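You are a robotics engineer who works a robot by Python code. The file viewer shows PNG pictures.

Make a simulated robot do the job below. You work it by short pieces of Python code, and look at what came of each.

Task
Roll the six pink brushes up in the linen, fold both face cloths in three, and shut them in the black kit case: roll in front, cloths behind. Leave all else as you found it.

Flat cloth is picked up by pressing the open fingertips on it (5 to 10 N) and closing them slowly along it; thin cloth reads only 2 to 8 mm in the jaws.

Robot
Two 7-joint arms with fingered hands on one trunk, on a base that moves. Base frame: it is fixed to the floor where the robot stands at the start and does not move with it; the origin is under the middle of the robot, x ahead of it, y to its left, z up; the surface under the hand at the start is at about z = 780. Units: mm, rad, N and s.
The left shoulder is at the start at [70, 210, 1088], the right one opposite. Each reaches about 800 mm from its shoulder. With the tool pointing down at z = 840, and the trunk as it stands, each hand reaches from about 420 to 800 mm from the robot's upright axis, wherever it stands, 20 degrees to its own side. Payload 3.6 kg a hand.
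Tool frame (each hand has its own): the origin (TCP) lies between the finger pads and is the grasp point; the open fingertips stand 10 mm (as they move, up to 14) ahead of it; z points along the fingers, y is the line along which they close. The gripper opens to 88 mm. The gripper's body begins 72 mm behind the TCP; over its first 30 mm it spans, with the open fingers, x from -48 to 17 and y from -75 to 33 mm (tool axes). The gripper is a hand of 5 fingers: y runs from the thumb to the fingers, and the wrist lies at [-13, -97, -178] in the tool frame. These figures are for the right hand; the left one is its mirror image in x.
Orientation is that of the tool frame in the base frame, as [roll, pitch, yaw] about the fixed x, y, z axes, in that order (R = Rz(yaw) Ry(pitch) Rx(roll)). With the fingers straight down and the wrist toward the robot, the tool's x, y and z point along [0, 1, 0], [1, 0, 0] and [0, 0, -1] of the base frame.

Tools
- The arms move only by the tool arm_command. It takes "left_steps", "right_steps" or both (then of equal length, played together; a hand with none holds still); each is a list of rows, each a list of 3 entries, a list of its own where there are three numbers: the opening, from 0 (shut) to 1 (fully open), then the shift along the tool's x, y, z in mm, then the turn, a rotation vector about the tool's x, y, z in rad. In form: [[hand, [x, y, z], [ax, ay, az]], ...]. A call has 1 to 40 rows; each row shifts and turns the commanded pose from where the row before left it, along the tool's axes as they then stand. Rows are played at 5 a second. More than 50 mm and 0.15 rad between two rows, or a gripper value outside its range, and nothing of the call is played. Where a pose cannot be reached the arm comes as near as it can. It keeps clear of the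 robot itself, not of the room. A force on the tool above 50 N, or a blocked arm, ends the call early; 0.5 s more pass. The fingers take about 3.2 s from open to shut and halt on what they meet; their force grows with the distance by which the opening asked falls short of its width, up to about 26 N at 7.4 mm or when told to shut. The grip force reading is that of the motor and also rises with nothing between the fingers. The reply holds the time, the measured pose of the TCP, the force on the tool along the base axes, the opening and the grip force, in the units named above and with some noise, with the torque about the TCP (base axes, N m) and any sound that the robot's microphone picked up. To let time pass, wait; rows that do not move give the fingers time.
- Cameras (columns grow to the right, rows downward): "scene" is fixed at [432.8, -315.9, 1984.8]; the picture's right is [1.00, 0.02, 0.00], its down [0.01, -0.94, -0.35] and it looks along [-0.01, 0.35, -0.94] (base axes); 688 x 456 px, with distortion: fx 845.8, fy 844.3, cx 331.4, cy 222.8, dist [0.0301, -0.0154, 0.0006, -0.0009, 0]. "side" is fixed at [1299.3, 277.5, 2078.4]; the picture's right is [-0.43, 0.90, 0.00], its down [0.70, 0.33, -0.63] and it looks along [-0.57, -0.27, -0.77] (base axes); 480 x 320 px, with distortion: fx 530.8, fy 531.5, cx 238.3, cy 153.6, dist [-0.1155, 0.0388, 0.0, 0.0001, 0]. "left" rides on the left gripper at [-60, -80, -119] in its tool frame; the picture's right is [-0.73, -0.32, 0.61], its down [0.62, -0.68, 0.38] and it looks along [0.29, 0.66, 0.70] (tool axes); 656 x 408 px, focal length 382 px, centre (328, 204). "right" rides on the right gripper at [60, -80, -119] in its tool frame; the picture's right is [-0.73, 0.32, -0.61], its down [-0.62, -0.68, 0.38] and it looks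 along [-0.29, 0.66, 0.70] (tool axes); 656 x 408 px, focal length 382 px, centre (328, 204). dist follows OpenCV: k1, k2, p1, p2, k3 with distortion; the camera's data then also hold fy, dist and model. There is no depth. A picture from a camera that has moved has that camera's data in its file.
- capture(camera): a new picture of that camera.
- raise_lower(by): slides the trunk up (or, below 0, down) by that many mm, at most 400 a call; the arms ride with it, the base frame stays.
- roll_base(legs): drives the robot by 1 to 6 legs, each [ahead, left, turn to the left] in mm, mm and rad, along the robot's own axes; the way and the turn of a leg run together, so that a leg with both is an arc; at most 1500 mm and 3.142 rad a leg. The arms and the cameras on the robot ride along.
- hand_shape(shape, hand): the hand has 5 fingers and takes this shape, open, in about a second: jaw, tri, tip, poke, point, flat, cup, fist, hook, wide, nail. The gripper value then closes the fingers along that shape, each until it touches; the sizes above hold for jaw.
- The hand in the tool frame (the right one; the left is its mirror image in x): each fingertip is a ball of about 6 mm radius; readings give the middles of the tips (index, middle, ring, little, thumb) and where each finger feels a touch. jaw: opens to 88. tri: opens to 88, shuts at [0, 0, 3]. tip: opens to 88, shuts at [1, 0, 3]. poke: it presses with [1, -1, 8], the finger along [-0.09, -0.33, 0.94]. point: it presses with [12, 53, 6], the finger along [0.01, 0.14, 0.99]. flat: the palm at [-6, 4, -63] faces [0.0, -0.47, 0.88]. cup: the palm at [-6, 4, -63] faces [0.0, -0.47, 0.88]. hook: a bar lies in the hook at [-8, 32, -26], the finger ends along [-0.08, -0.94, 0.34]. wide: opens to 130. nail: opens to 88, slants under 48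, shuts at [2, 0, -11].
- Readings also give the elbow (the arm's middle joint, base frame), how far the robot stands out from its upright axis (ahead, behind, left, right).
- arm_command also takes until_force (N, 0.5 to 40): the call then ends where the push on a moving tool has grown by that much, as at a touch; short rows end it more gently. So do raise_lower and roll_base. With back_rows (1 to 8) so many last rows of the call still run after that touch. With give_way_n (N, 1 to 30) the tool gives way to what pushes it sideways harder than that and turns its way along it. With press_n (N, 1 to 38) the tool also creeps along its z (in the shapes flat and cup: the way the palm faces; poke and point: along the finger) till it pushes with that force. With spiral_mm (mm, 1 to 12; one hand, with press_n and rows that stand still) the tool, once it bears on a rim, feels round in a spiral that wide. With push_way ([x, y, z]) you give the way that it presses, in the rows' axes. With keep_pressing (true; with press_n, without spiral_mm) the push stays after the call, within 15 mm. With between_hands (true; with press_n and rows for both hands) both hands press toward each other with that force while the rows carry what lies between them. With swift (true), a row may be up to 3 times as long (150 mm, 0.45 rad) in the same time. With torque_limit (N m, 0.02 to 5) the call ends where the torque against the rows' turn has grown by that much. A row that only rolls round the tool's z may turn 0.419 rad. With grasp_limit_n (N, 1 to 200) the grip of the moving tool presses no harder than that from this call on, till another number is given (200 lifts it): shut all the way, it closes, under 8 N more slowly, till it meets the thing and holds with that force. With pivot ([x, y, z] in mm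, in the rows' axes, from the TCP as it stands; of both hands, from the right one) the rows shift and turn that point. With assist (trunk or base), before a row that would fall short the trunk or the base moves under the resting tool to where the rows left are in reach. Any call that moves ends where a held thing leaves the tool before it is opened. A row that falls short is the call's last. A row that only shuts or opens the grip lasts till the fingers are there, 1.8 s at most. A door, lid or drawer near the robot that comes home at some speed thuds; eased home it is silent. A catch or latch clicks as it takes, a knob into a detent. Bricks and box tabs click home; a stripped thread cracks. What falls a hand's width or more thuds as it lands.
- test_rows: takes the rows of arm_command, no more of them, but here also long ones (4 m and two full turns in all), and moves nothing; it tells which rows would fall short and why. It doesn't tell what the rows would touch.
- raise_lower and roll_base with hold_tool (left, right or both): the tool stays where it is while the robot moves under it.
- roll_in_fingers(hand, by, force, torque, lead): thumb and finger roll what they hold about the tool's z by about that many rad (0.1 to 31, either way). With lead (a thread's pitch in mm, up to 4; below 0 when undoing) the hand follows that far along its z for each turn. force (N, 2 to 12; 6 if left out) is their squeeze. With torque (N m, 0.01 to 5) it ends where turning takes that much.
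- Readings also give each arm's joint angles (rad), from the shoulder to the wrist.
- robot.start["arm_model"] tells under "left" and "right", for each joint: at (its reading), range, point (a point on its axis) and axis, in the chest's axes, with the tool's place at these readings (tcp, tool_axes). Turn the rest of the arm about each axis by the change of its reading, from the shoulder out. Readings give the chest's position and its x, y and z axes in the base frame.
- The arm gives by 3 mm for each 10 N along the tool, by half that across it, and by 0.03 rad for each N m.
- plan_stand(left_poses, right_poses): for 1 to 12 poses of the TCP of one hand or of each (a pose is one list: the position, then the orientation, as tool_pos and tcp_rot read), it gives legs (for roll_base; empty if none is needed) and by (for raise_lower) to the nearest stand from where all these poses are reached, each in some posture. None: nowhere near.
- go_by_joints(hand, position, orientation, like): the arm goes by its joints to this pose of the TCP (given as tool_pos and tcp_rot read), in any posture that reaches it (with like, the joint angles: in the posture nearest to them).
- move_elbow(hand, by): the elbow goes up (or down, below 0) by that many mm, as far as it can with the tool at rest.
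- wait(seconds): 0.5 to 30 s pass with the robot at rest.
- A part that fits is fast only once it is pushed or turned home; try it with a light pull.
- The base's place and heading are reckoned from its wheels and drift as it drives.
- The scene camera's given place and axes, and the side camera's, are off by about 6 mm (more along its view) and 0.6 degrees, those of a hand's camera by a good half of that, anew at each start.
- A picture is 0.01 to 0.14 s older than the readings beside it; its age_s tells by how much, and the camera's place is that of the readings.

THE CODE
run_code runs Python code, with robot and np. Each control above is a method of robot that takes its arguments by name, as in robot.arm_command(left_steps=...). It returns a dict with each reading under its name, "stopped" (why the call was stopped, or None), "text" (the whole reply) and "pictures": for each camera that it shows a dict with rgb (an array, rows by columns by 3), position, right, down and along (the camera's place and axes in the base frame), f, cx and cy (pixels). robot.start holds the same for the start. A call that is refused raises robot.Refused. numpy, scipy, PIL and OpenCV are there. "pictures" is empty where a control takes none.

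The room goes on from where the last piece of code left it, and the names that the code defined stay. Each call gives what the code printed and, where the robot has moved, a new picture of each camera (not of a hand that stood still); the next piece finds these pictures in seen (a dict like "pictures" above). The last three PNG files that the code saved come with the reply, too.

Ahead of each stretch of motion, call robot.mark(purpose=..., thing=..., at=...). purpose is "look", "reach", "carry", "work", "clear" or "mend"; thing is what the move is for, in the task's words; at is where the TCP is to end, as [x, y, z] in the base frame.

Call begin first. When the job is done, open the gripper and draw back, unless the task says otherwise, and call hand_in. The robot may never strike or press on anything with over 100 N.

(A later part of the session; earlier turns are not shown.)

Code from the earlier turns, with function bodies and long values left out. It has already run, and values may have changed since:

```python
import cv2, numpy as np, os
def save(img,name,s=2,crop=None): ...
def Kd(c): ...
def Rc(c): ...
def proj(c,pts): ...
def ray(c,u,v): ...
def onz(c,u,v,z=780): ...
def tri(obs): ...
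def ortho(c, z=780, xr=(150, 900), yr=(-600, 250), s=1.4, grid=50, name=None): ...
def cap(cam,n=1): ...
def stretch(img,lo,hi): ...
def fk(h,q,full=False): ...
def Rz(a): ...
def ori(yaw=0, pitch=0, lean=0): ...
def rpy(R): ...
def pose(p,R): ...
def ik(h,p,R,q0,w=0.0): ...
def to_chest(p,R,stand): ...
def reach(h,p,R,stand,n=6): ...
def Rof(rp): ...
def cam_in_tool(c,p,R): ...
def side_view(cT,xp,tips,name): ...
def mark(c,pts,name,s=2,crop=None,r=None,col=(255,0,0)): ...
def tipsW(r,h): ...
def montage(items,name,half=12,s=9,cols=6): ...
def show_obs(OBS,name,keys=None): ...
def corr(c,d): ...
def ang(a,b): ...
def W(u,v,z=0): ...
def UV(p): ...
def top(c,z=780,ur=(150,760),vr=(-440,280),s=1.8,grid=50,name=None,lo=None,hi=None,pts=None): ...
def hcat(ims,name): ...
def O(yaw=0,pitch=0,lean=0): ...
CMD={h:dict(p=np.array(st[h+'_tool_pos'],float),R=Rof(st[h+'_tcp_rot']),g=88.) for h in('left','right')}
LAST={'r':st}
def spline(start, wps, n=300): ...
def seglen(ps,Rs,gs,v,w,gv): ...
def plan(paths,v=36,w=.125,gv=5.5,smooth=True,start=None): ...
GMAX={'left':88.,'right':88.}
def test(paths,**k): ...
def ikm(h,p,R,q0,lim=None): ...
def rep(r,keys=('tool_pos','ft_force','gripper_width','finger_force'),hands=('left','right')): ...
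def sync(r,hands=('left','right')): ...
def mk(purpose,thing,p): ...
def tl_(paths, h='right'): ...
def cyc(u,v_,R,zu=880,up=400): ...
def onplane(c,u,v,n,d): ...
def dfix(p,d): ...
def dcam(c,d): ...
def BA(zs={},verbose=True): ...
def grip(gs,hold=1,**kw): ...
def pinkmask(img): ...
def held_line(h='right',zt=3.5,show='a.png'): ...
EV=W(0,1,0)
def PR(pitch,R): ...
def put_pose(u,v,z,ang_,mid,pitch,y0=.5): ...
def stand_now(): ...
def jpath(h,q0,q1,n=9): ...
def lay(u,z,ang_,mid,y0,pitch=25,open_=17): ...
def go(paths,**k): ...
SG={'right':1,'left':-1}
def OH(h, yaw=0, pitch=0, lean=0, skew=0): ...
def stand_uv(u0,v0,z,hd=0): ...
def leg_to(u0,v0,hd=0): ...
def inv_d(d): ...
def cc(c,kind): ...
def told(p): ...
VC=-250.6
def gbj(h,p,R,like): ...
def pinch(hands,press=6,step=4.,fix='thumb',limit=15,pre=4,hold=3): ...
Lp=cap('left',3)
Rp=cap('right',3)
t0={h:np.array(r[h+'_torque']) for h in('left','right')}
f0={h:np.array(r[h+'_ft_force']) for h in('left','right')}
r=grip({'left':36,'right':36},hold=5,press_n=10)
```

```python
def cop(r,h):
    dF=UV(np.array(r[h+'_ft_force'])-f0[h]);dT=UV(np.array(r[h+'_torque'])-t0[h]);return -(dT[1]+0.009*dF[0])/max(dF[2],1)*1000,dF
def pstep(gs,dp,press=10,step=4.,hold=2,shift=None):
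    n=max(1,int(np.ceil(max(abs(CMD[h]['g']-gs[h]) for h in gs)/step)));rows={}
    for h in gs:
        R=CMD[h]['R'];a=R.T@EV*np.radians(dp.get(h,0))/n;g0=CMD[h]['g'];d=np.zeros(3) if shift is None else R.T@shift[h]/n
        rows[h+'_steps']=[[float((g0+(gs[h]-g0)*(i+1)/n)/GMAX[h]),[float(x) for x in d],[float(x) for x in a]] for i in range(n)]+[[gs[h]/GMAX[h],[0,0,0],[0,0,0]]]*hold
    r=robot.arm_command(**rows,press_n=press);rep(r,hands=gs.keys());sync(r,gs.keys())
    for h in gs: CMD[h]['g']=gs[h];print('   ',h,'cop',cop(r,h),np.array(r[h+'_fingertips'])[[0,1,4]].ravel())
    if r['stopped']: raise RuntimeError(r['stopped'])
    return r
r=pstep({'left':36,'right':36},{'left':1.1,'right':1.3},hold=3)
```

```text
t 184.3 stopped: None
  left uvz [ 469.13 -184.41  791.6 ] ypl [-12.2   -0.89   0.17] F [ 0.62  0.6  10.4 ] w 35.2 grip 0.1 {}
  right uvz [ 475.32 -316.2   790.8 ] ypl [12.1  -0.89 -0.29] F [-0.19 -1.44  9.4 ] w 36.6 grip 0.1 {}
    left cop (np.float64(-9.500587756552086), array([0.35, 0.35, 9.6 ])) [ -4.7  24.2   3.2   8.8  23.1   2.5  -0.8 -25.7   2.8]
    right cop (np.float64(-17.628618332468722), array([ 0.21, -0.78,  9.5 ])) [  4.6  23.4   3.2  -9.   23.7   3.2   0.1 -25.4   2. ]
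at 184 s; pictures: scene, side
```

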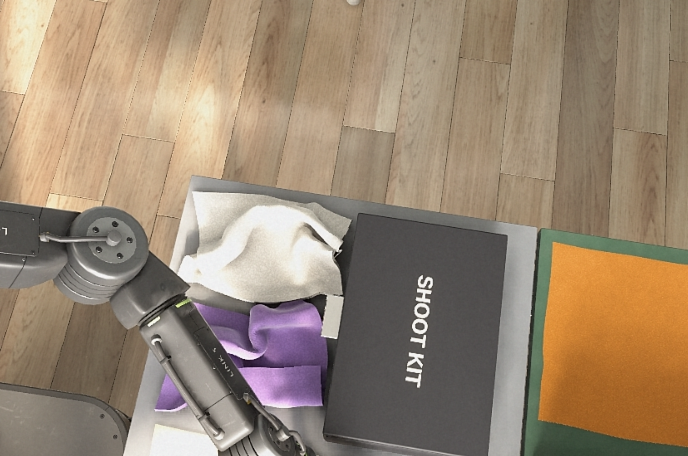

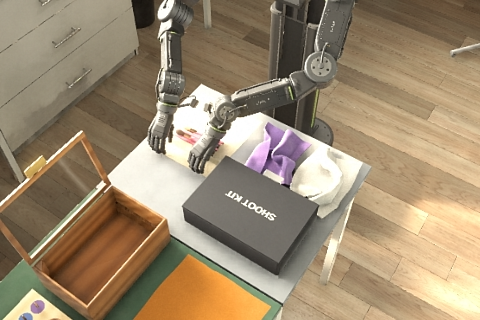

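```python
r=pstep({'left':24,'right':24},{'left':0,'right':.2})
def views(name='a.png',s=2):
    global Lp,Rp
    Lp=cap('left',2);Rp=cap('right',2)
    hcat([cv2.resize(Lp['rgb'][:,250:],None,fx=s*.85,fy=s*.85,interpolation=cv2.INTER_CUBIC),cv2.resize(Rp['rgb'][:,:406],None,fx=s*.85,fy=s*.85,interpolation=cv2.INTER_CUBIC)],name)
views()
```

```text
t 186.0 stopped: None
  left uvz [ 469.44 -185.78  790.4 ] ypl [-11.69  -1.18   0.11] F [ 1.8  -1.25 11.9 ] w 13.6 grip 1.0 {}
  right uvz [ 475.97 -315.8   789.4 ] ypl [12.21 -0.89  0.  ] F [ 0.35 -0.35 11.  ] w 13.6 grip 1.4 {}
    left cop (np.float64(11.62866620651019), array([ 1.53, -1.49, 11.1 ])) [-4.7 11.1  2.1  9.3 10.8  1.9 -1.8 -8.9  0.9]
    right cop (np.float64(3.968928553510215), array([ 0.76,  0.31, 11.1 ])) [ 5.1  8.5  1.8 -9.2 10.   2.1  0.5 -6.3  0.2]
at 186 s; pictures: scene, right, left, side, a.png
```

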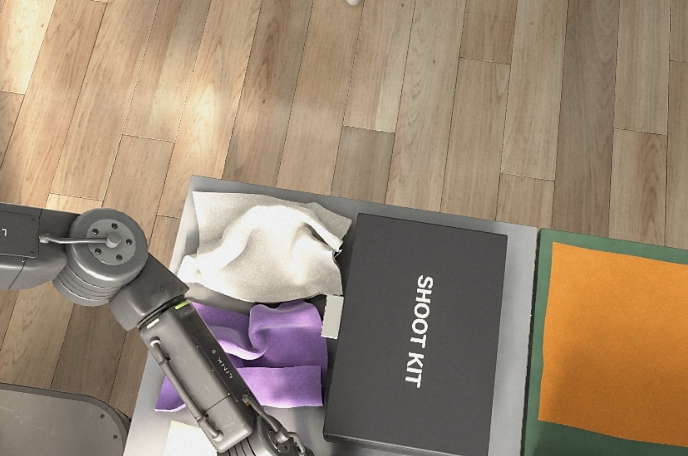

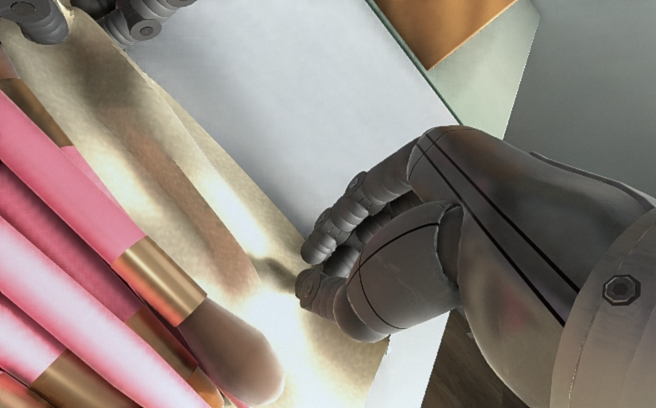

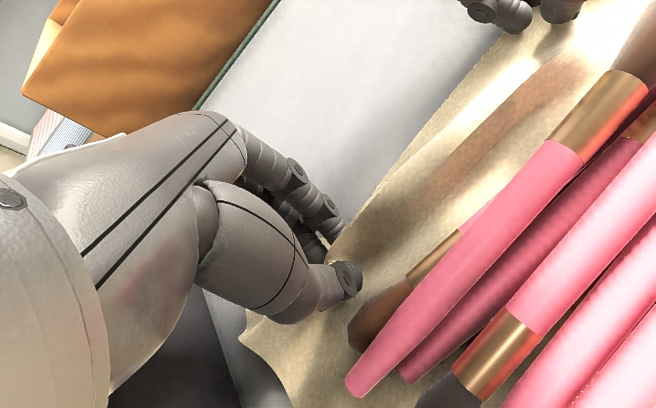

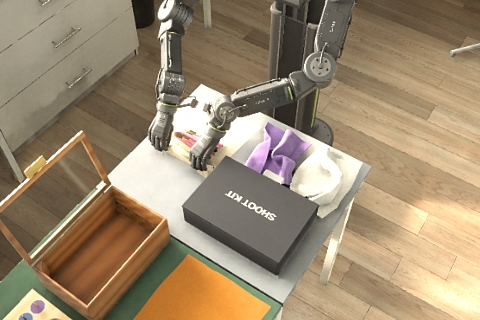

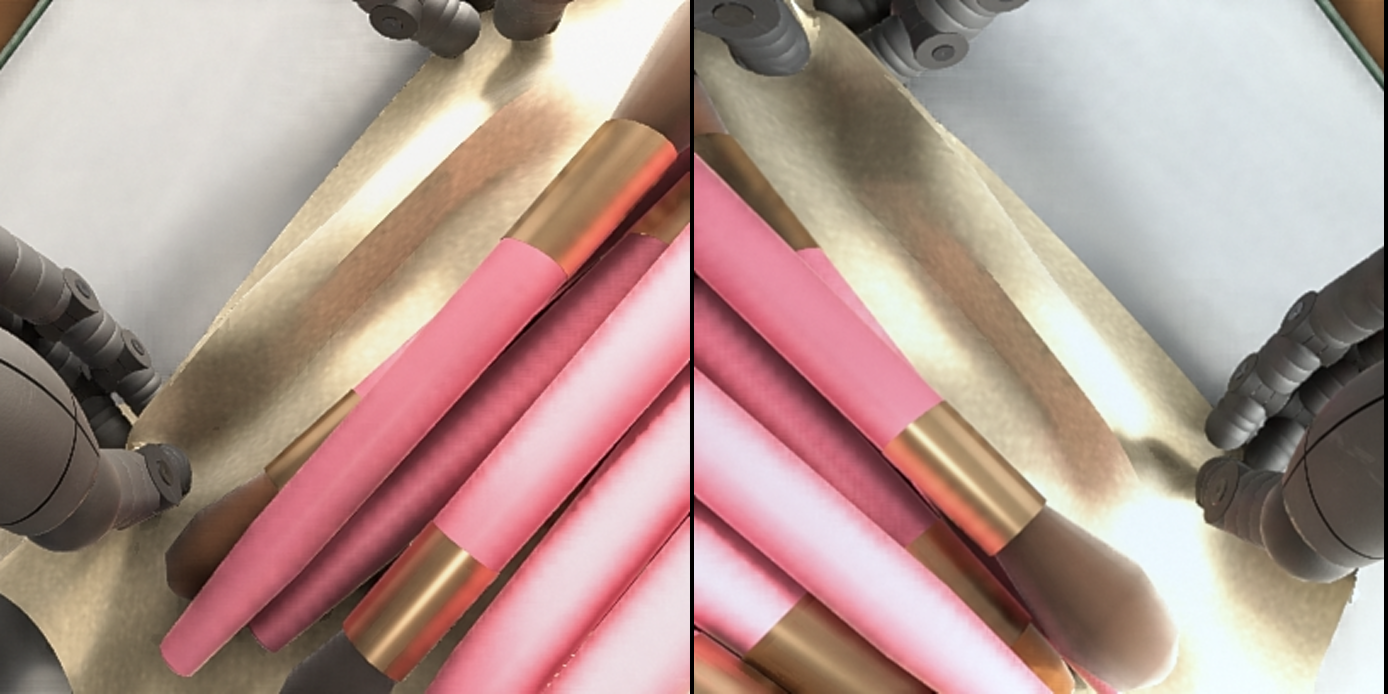

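```python
hcat([top(cc(Lp,'left'),792,(360,520),(-330,-110),3,20),top(cc(Rp,'right'),792,(360,520),(-390,-170),3,20)],'a.png')
print(UV(tipsW(r,'left')),UV(tipsW(r,'right')))
save(Rp['rgb'],'b.png',4,(180,180,436,408));save(Lp['rgb'],'c.png',4,(220,160,476,408))
```

```text
[[ 479.39 -192.64  788.52]
 [ 481.93 -178.86  788.74]
 [ 482.25 -164.33  790.52]
 [ 485.33 -152.33  800.76]
 [ 460.38 -185.74  789.31]] [[ 483.23 -309.01  787.73]
 [ 487.72 -322.67  787.46]
 [ 488.76 -336.56  789.13]
 [ 492.37 -349.29  799.14]
 [ 469.71 -316.64  789.1 ]]
at 186 s; pictures: a.png, b.png, c.png
```

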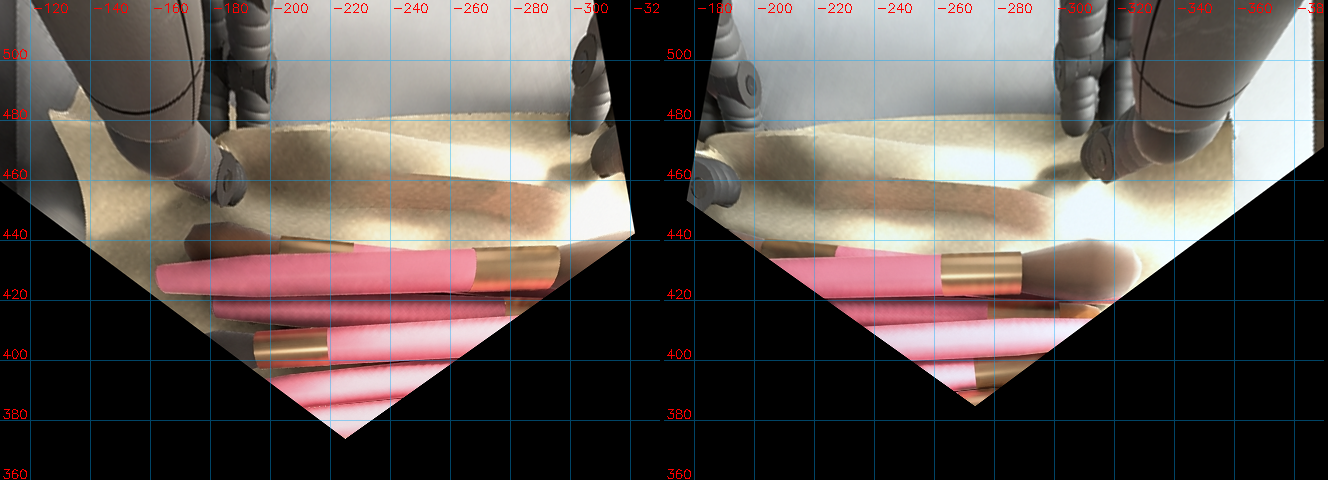

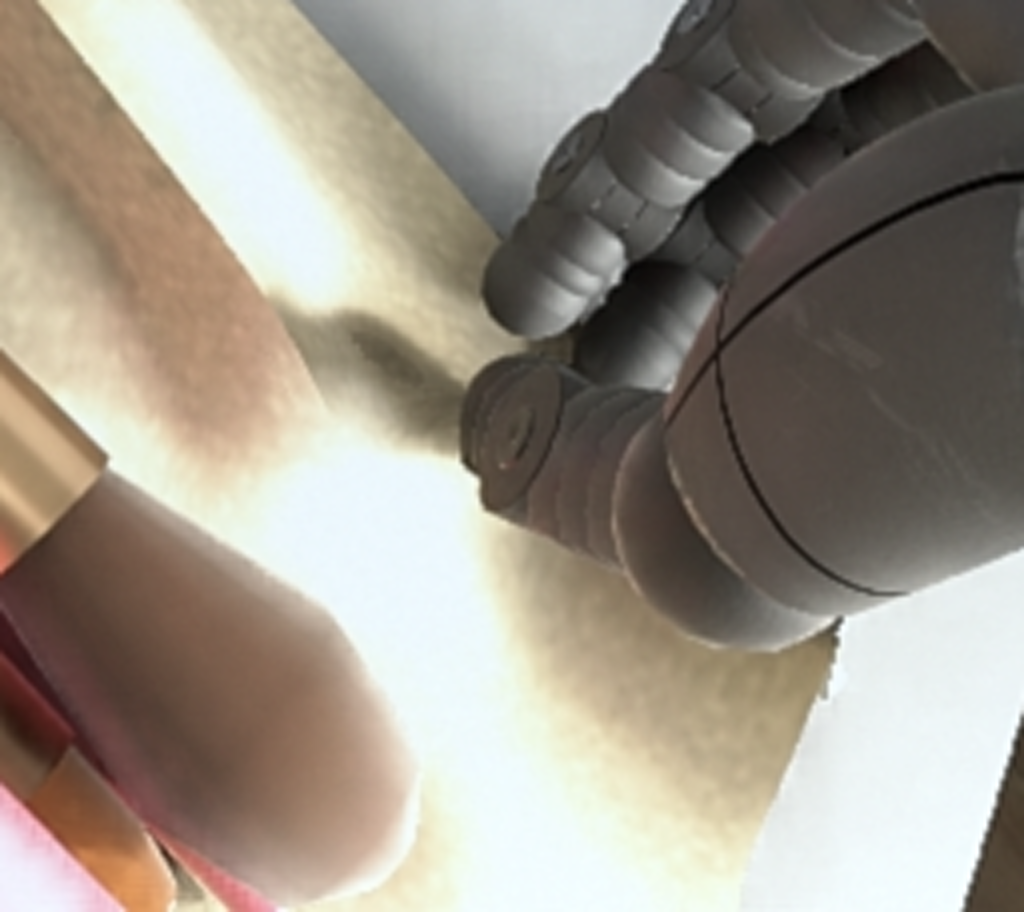

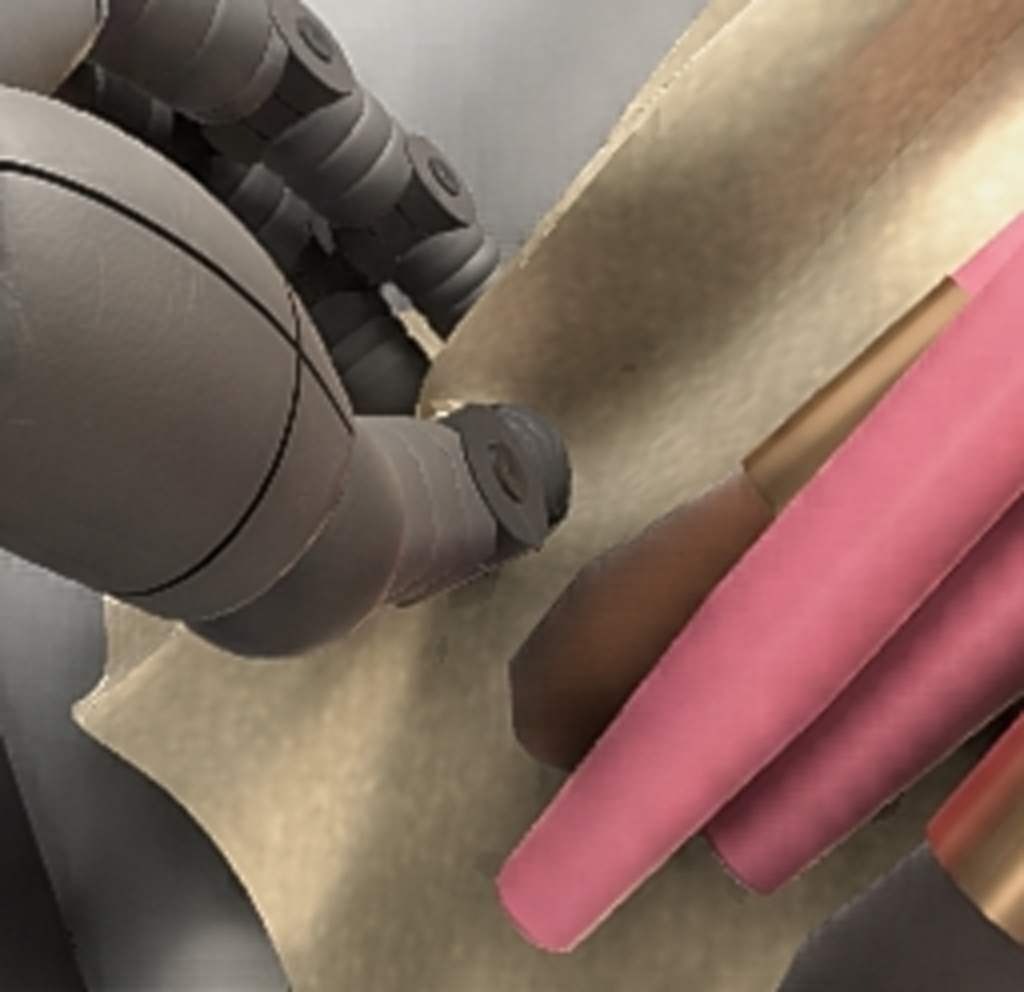

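```python
r=grip({'left':0},hold=2,grasp_limit_n=12,press_n=5);print(r['left_fingertips'])
def fpose(h,F,R,yt,side=1):
    # TCP such that the fingertips (side=1) or the thumb tip (side=-1) stand at F
    x=-2*SG[h] if side>0 else 0
    return F-R@np.array([x,side*yt,2.8])
r=LAST['r'];tp=tipsW(r,'right');F=(tp[0]+tp[1])/2;F[2]=788.2;print(UV(F))
wps=[]
for pt,g,yt in [(28,24,9.5),(28,32,21.5),(2,29,20.5)]:
    R=OH('right',12,pt);wps.append((fpose('right',F+[0,0,(.6 if pt>10 else 0)],R,yt),R,g))
r=go({'right':wps},v=8,w=.13,gv=4,hold=1,smooth=False);print(UV(tipsW(r,'right')))
views()
```

```text
t 187.5 stopped: None
  left uvz [ 468.84 -185.87  790.9 ] ypl [-11.69  -0.89   0.17] F [ 0.5  -2.76  5.6 ] w 6.7 grip 11.5 {}
[[-5.1, 10.1, 3.4], [10.0, 6.3, 2.2], [22.1, 4.7, -0.1], [36.5, 6.9, -9.8], [-1.2, -2.6, -0.1]]
[ 485.74 -315.6   788.2 ]
NOT RUN: right hand would fall short: row 4 (row 4: the arm is stretched; short by 1.0 mm and 0.087 rad; another posture of the arm reaches the last pose; with assist the robot looks for a place from which the rows are in reach)
Traceback (most recent call last):
  File "code71", line 11, in <module>
    r=go({'right':wps},v=8,w=.13,gv=4,hold=1,smooth=False);print(UV(tipsW(r,'right')))
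  File "code42", line 4, in go
    r=_go2(paths,**k)
  File "code33", line 8, in go
    print('NOT RUN:','\n'.join(l for l in t.split('\n') if 'fingertips' not in l));raise RuntimeError('short')
                                                                                   ^^^^^^^^^^^^^^^^^^^^^^^^^^^
RuntimeError: short
at 188 s; pictures: scene, left, side
```

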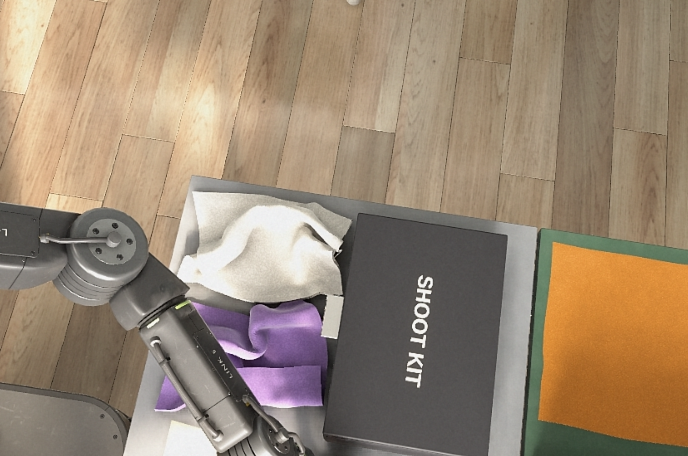

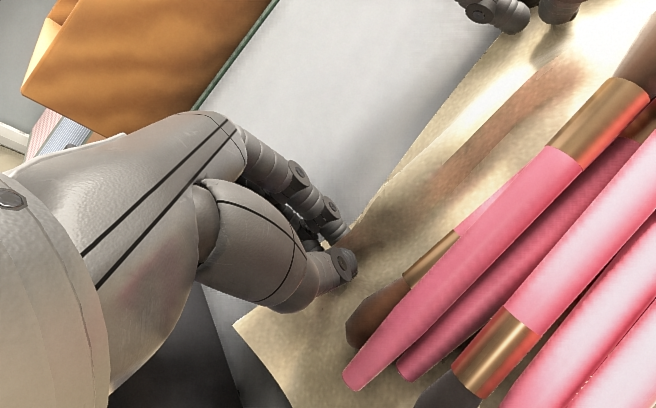

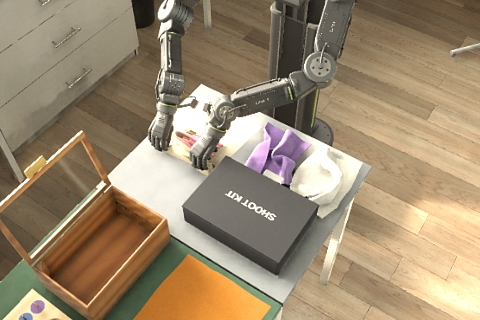

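```python
Lp=cap('left',3);Rp=cap('right',3)
hcat([cv2.resize(Lp['rgb'][170:350,220:400],None,fx=4,fy=4,interpolation=cv2.INTER_CUBIC),cv2.resize(Rp['rgb'][0:150,0:160],None,fx=4,fy=4,interpolation=cv2.INTER_CUBIC)],'a.png')
for pm in (22,19,16):
    wps=[]
    for pt,g,yt in [(pm,24,9.5),(pm,32,21.5),(2,29,20.5)]:
        R=OH('right',12,pt);wps.append((fpose('right',F+[0,0,(.6 if pt>10 else 0)],R,yt),R,g))
    print(pm,test({'right':wps},v=8,w=.13,gv=4,smooth=False).split('\n')[0][:100])
```

```text
22 every row is in reach
19 every row is in reach
16 every row is in reach
at 188 s; pictures: scene, side, a.png
```

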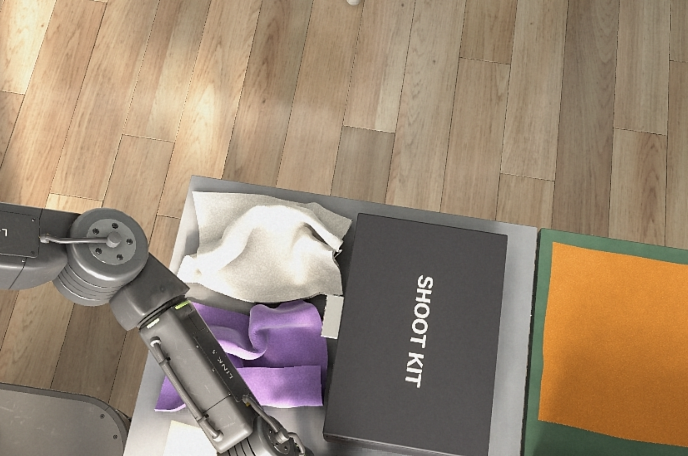

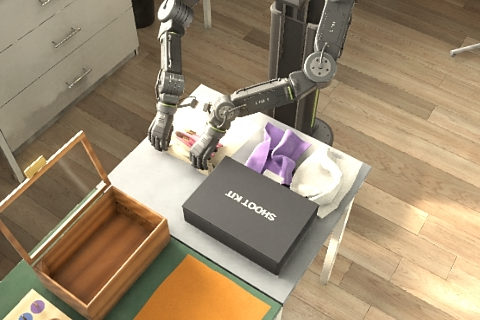

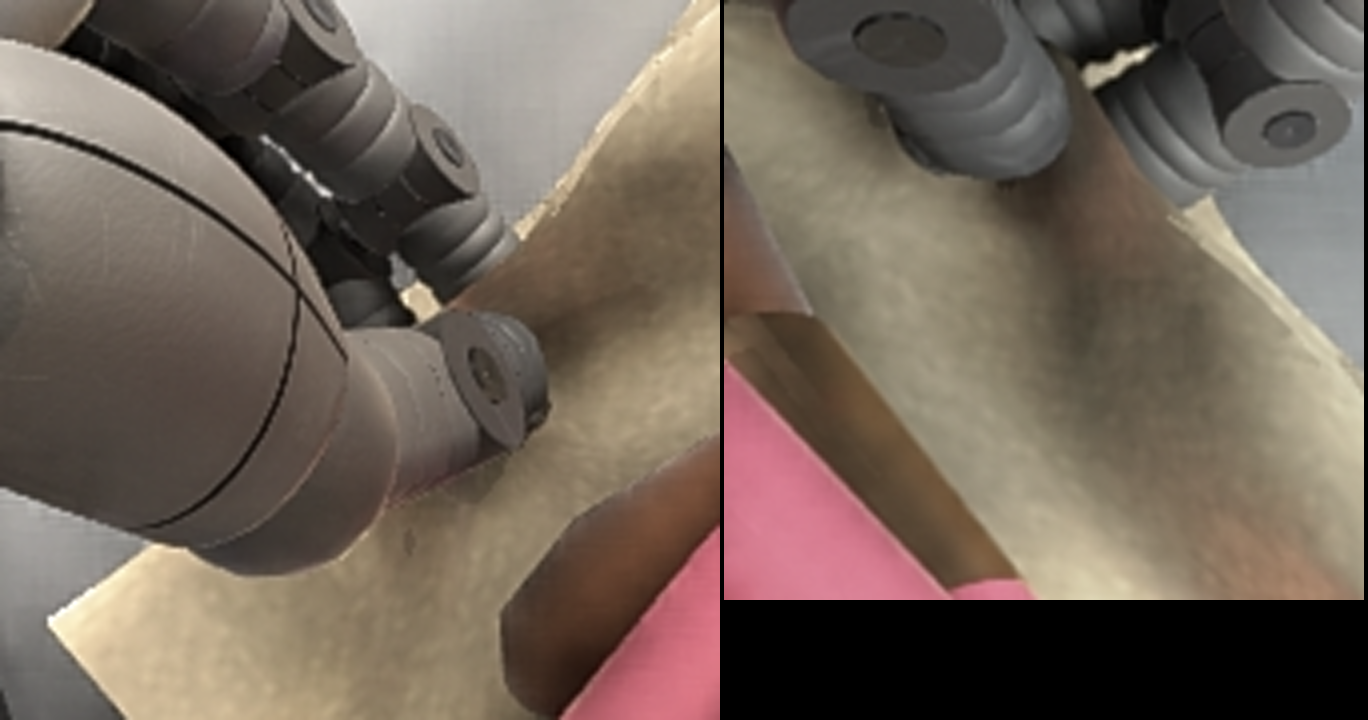

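```python
wps=[]
for pt,g,yt in [(22,24,9.5),(22,32,21.5),(1,29,20.5)]:
    R=OH('right',12,pt);wps.append((fpose('right',F+[0,0,(.8 if pt>10 else 0.3)],R,yt),R,g))
r=go({'right':wps},v=8,w=.13,gv=4,hold=1,smooth=False);print(UV(tipsW(r,'right')))
views()
```

```text
rows 9 t 190.1 stopped: None
  right uvz [ 465.66 -317.81  791.1 ] ypl [11.98  0.61  0.29] F [1.38 0.91 9.3 ] w 29.0 grip 0.1 {}
[[ 485.19 -308.84  788.2 ]
 [ 487.75 -322.4   787.34]
 [ 487.96 -336.69  791.19]
 [ 492.22 -348.52  801.32]
 [ 448.32 -320.46  790.09]]
at 190 s; pictures: scene, right, side, a.png
```

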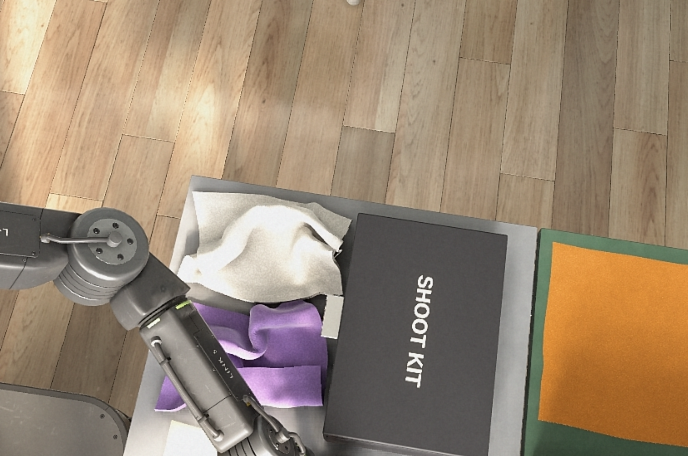

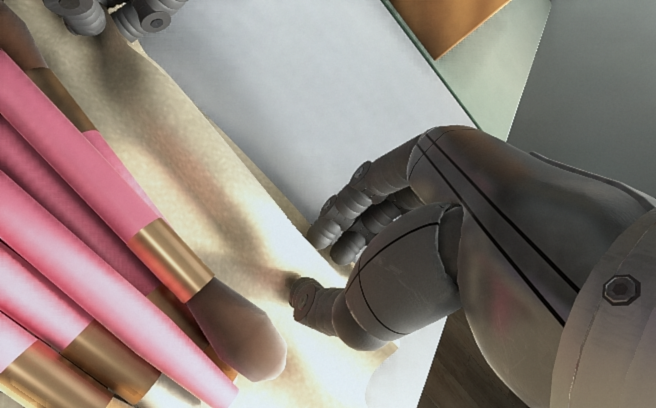

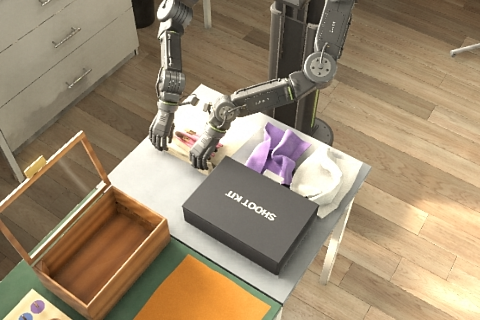

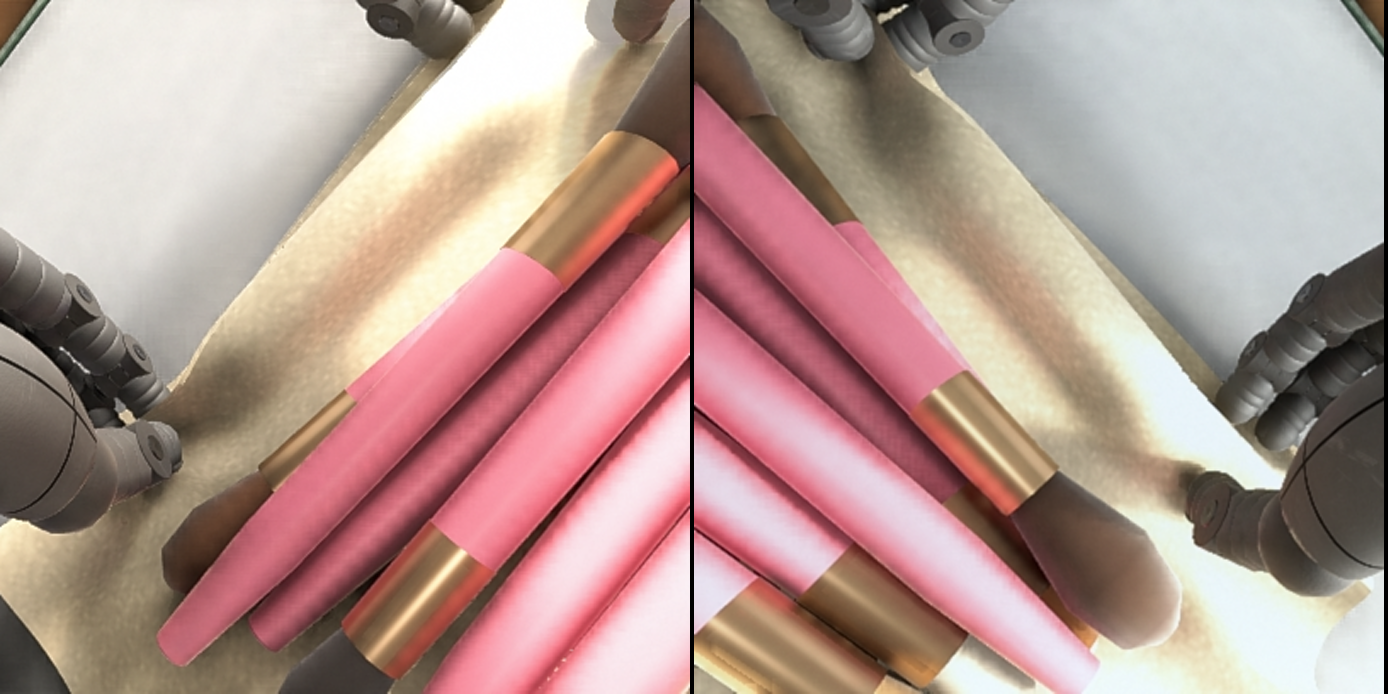

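```python
sync(r,['right']);p=CMD['right']['p']
r=go({'right':[(p+W(1,0,2.2),OH('right',12,-2.5),28),(p+W(4,0,2.2),OH('right',12,-5),10),(None,None,0)]},v=8,gv=4.5,hold=2,grasp_limit_n=12);print(r['right_fingertips'],UV(tipsW(r,'right')))
views()
```

```text
rows 9 t 192.7 stopped: None
  right uvz [ 468.36 -317.62  790.  ] ypl [12.11 -4.22 -0.98] F [-0.68 -0.2   4.7 ] w 8.3 grip 12.0 {}
  !! right off by 3.6
[[3.6, 9.1, 3.0], [-9.0, 8.0, 1.6], [-23.6, 4.3, 0.8], [-36.4, 6.3, -10.3], [0.6, -4.2, 0.5]] [[ 476.7  -312.2   787.62]
 [ 478.15 -324.75  789.15]
 [ 477.53 -339.8   789.92]
 [ 481.31 -351.88  801.35]
 [ 464.17 -317.91  789.18]]
at 193 s; pictures: scene, right, side, a.png
```

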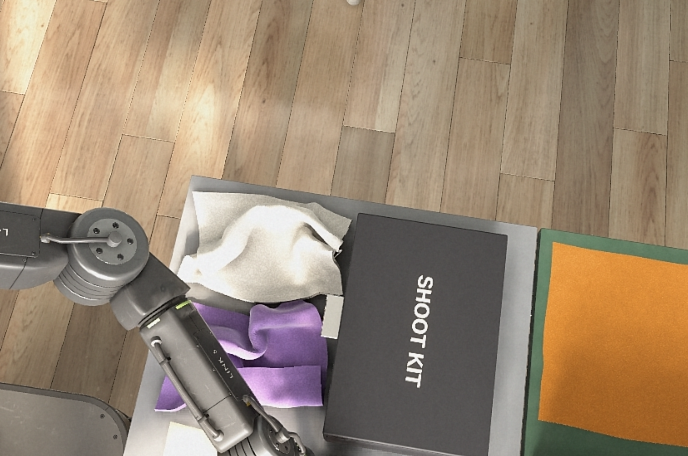

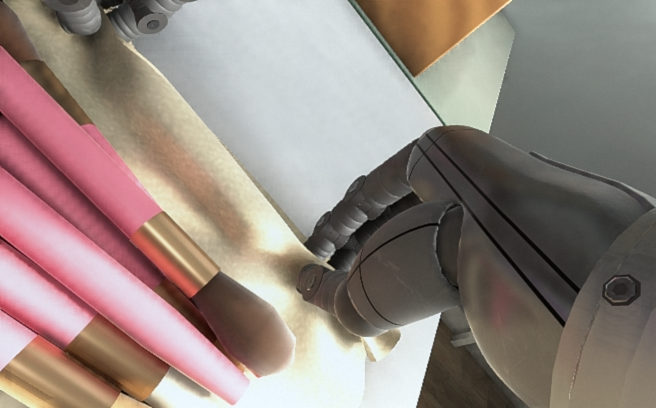

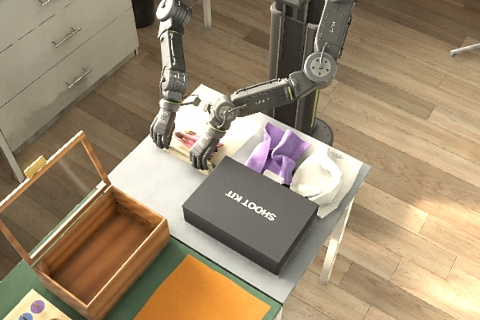

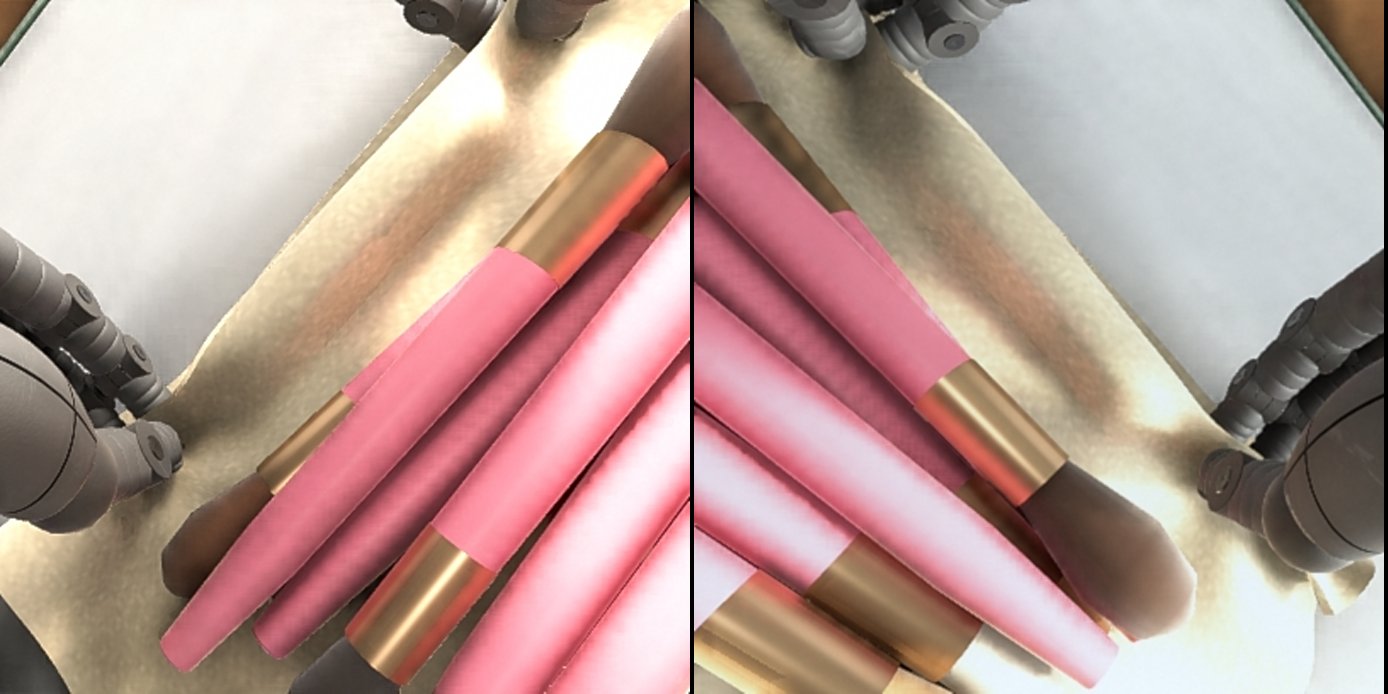

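```python
sync(LAST['r'])
def both(wps,dv=66,yaw=12,lean=0,vc=None,skew=0):
    out={};vc=VC if vc is None else vc
    for h in('left','right'):
        s=-SG[h];out[h]=[]
        for w in wps:
            u,z,pt,g=w[:4];o=w[4] if len(w)>4 else {}
            d=o.get('dv',dv);sk=o.get('skew',skew)
            out[h].append((W(u-s*d*np.sin(np.radians(sk)),vc+s*d,z),OH(h,o.get('yaw',yaw),pt,o.get('lean',lean),sk),g))
    return out
mk('work','linen',W(408,VC,820))
r=go(both([(468,802,-5,0),(458,816,-12,0),(444,823,-20,0)]),v=6,w=.08);print(r['left_fingertips'],r['right_fingertips'])
views()
```

```text
rows 8 t 194.9 stopped: None
  left uvz [ 443.73 -183.47  819.3 ] ypl [-12.89 -19.4    4.5 ] F [ 0.85 -0.99  0.  ] w 6.2 grip 12.0 {}
  right uvz [ 444.71 -316.92  821.  ] ypl [ 12.68 -19.52  -4.5 ] F [ 0.34 -0.96 -0.9 ] w 4.1 grip 12.0 {}
  !! left off by 3.9
[[-4.8, 9.1, 3.7], [10.0, 6.3, 2.2], [23.2, 3.3, -0.3], [35.8, 5.5, -10.0], [-1.2, -2.6, -0.1]] [[5.3, 8.4, 3.7], [-8.8, 8.0, 2.4], [-22.9, 2.4, 1.0], [-36.0, 3.4, -10.6], [1.4, -4.1, 1.3]]
at 195 s; pictures: scene, right, left, side, a.png
```

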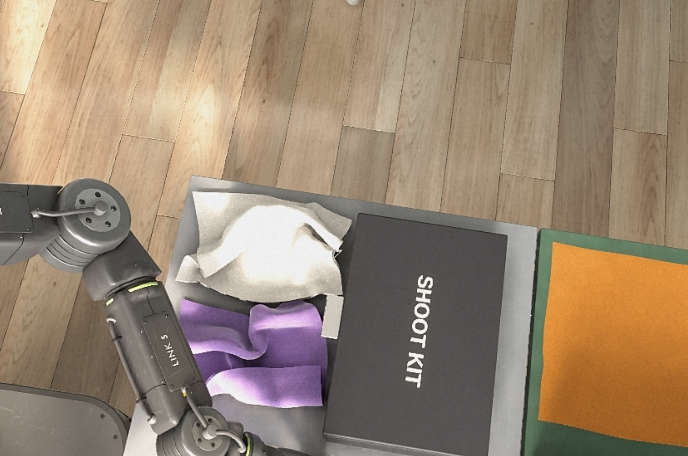

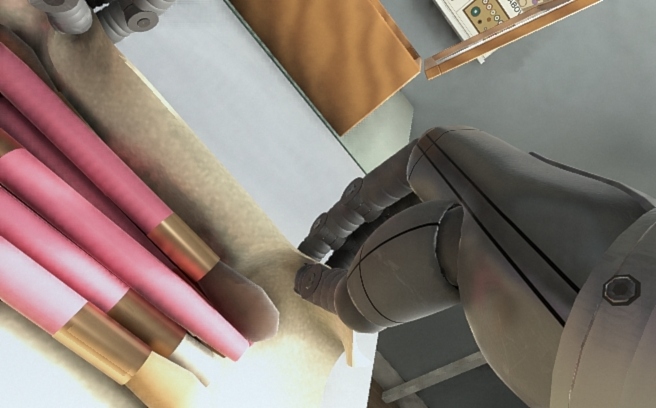

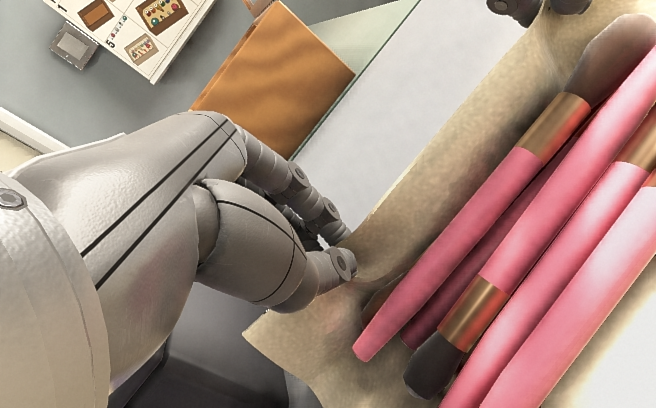

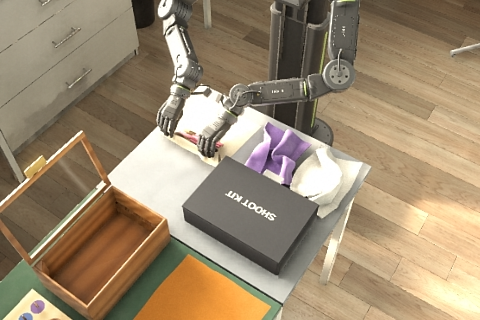

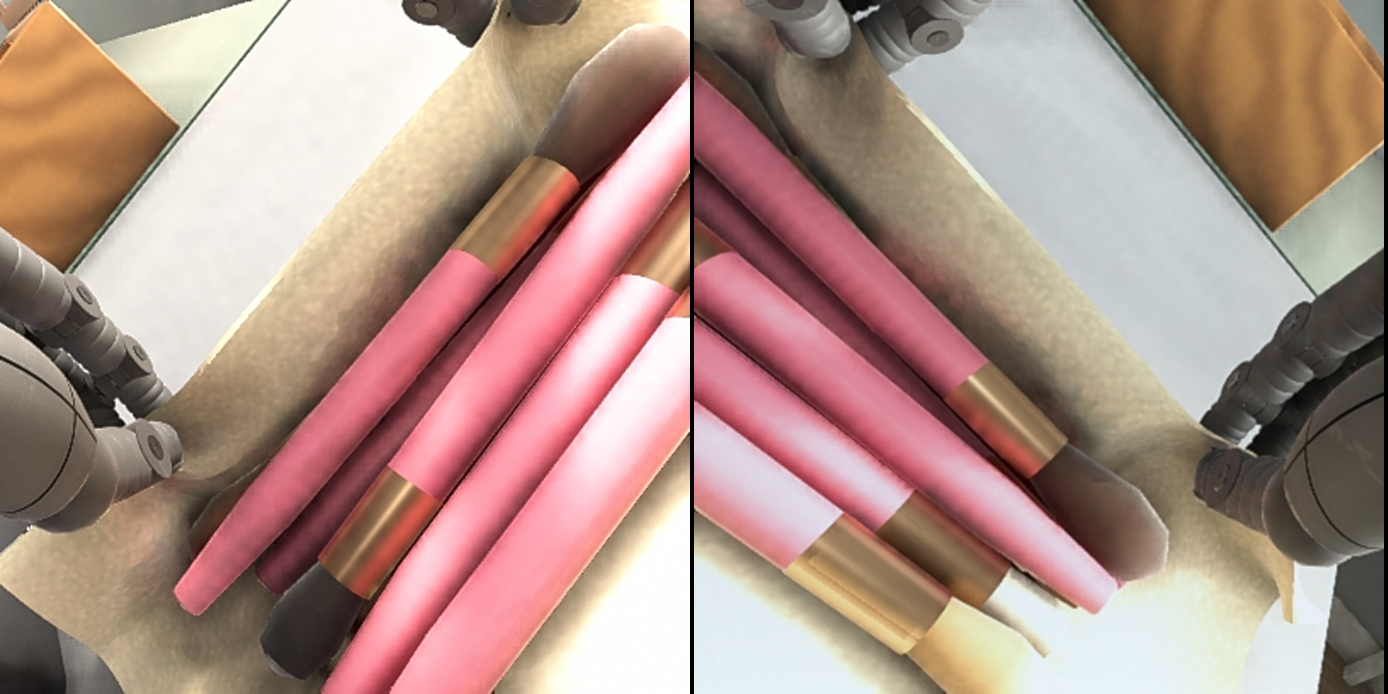

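```python
sync(r)
hcat([top(cc(Lp,'left'),790,(340,470),(-350,-130),3,20),top(cc(Rp,'right'),790,(340,470),(-380,-160),3,20)],'a.png')
cl,cr=cc(Lp,'left'),cc(Rp,'right')
def L2(x,y): return (cl,250+x/1.7,y/1.7)
def R2_(x,y): return (cr,(x-694)/1.7,y/1.7)
for nm,a,b in [('6 ferrule',L2(473,262),R2_(968,382)),('2 ferrule',L2(650,280),R2_(893,508)),('1 ferrule',L2(690,318),R2_(812,540))]:
    p,e=tri([a,b]);print(nm,UV(p),e)
```

```text
6 ferrule [ 422.31 -262.01  801.9 ] [np.float64(0.8573368169366946), np.float64(0.8573368169367419)]
2 ferrule [ 394.75 -272.27  795.23] [np.float64(0.506193523505624), np.float64(0.5061935235056652)]
1 ferrule [ 382.7  -267.79  795.6 ] [np.float64(1.9897349348071582), np.float64(1.9897349348071638)]
at 195 s; pictures: a.png
```

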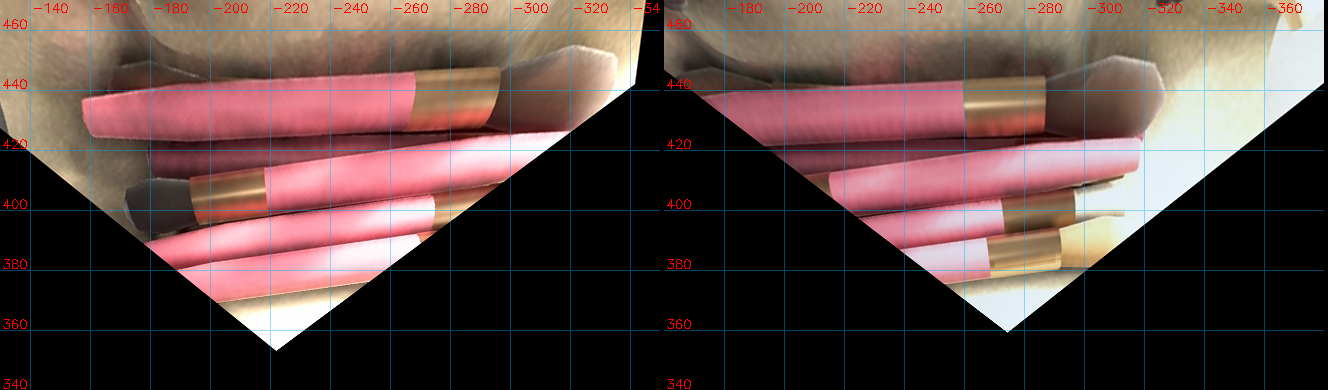

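```python
r=go(both([(428,825,-28,0),(404,822,-38,0)],skew=3),v=6,w=.08,hold=1);sync(r)
views()
hcat([top(cc(Lp,'left'),790,(340,470),(-350,-130),3,20),top(cc(Rp,'right'),790,(340,470),(-380,-160),3,20)],'b.png')
```

```text
rows 9 t 197.3 stopped: None
  left uvz [ 401.03 -184.44  821.9 ] ypl [-12.26 -37.03   9.27] F [0.49 0.07 0.8 ] w 6.2 grip 11.9 {}
  right uvz [ 406.69 -316.81  821.9 ] ypl [ 18.11 -36.98  -9.19] F [ 0.09 -2.72 -0.6 ] w 4.1 grip 11.9 {}
at 198 s; pictures: scene, right, left, side, a.png, b.png
```

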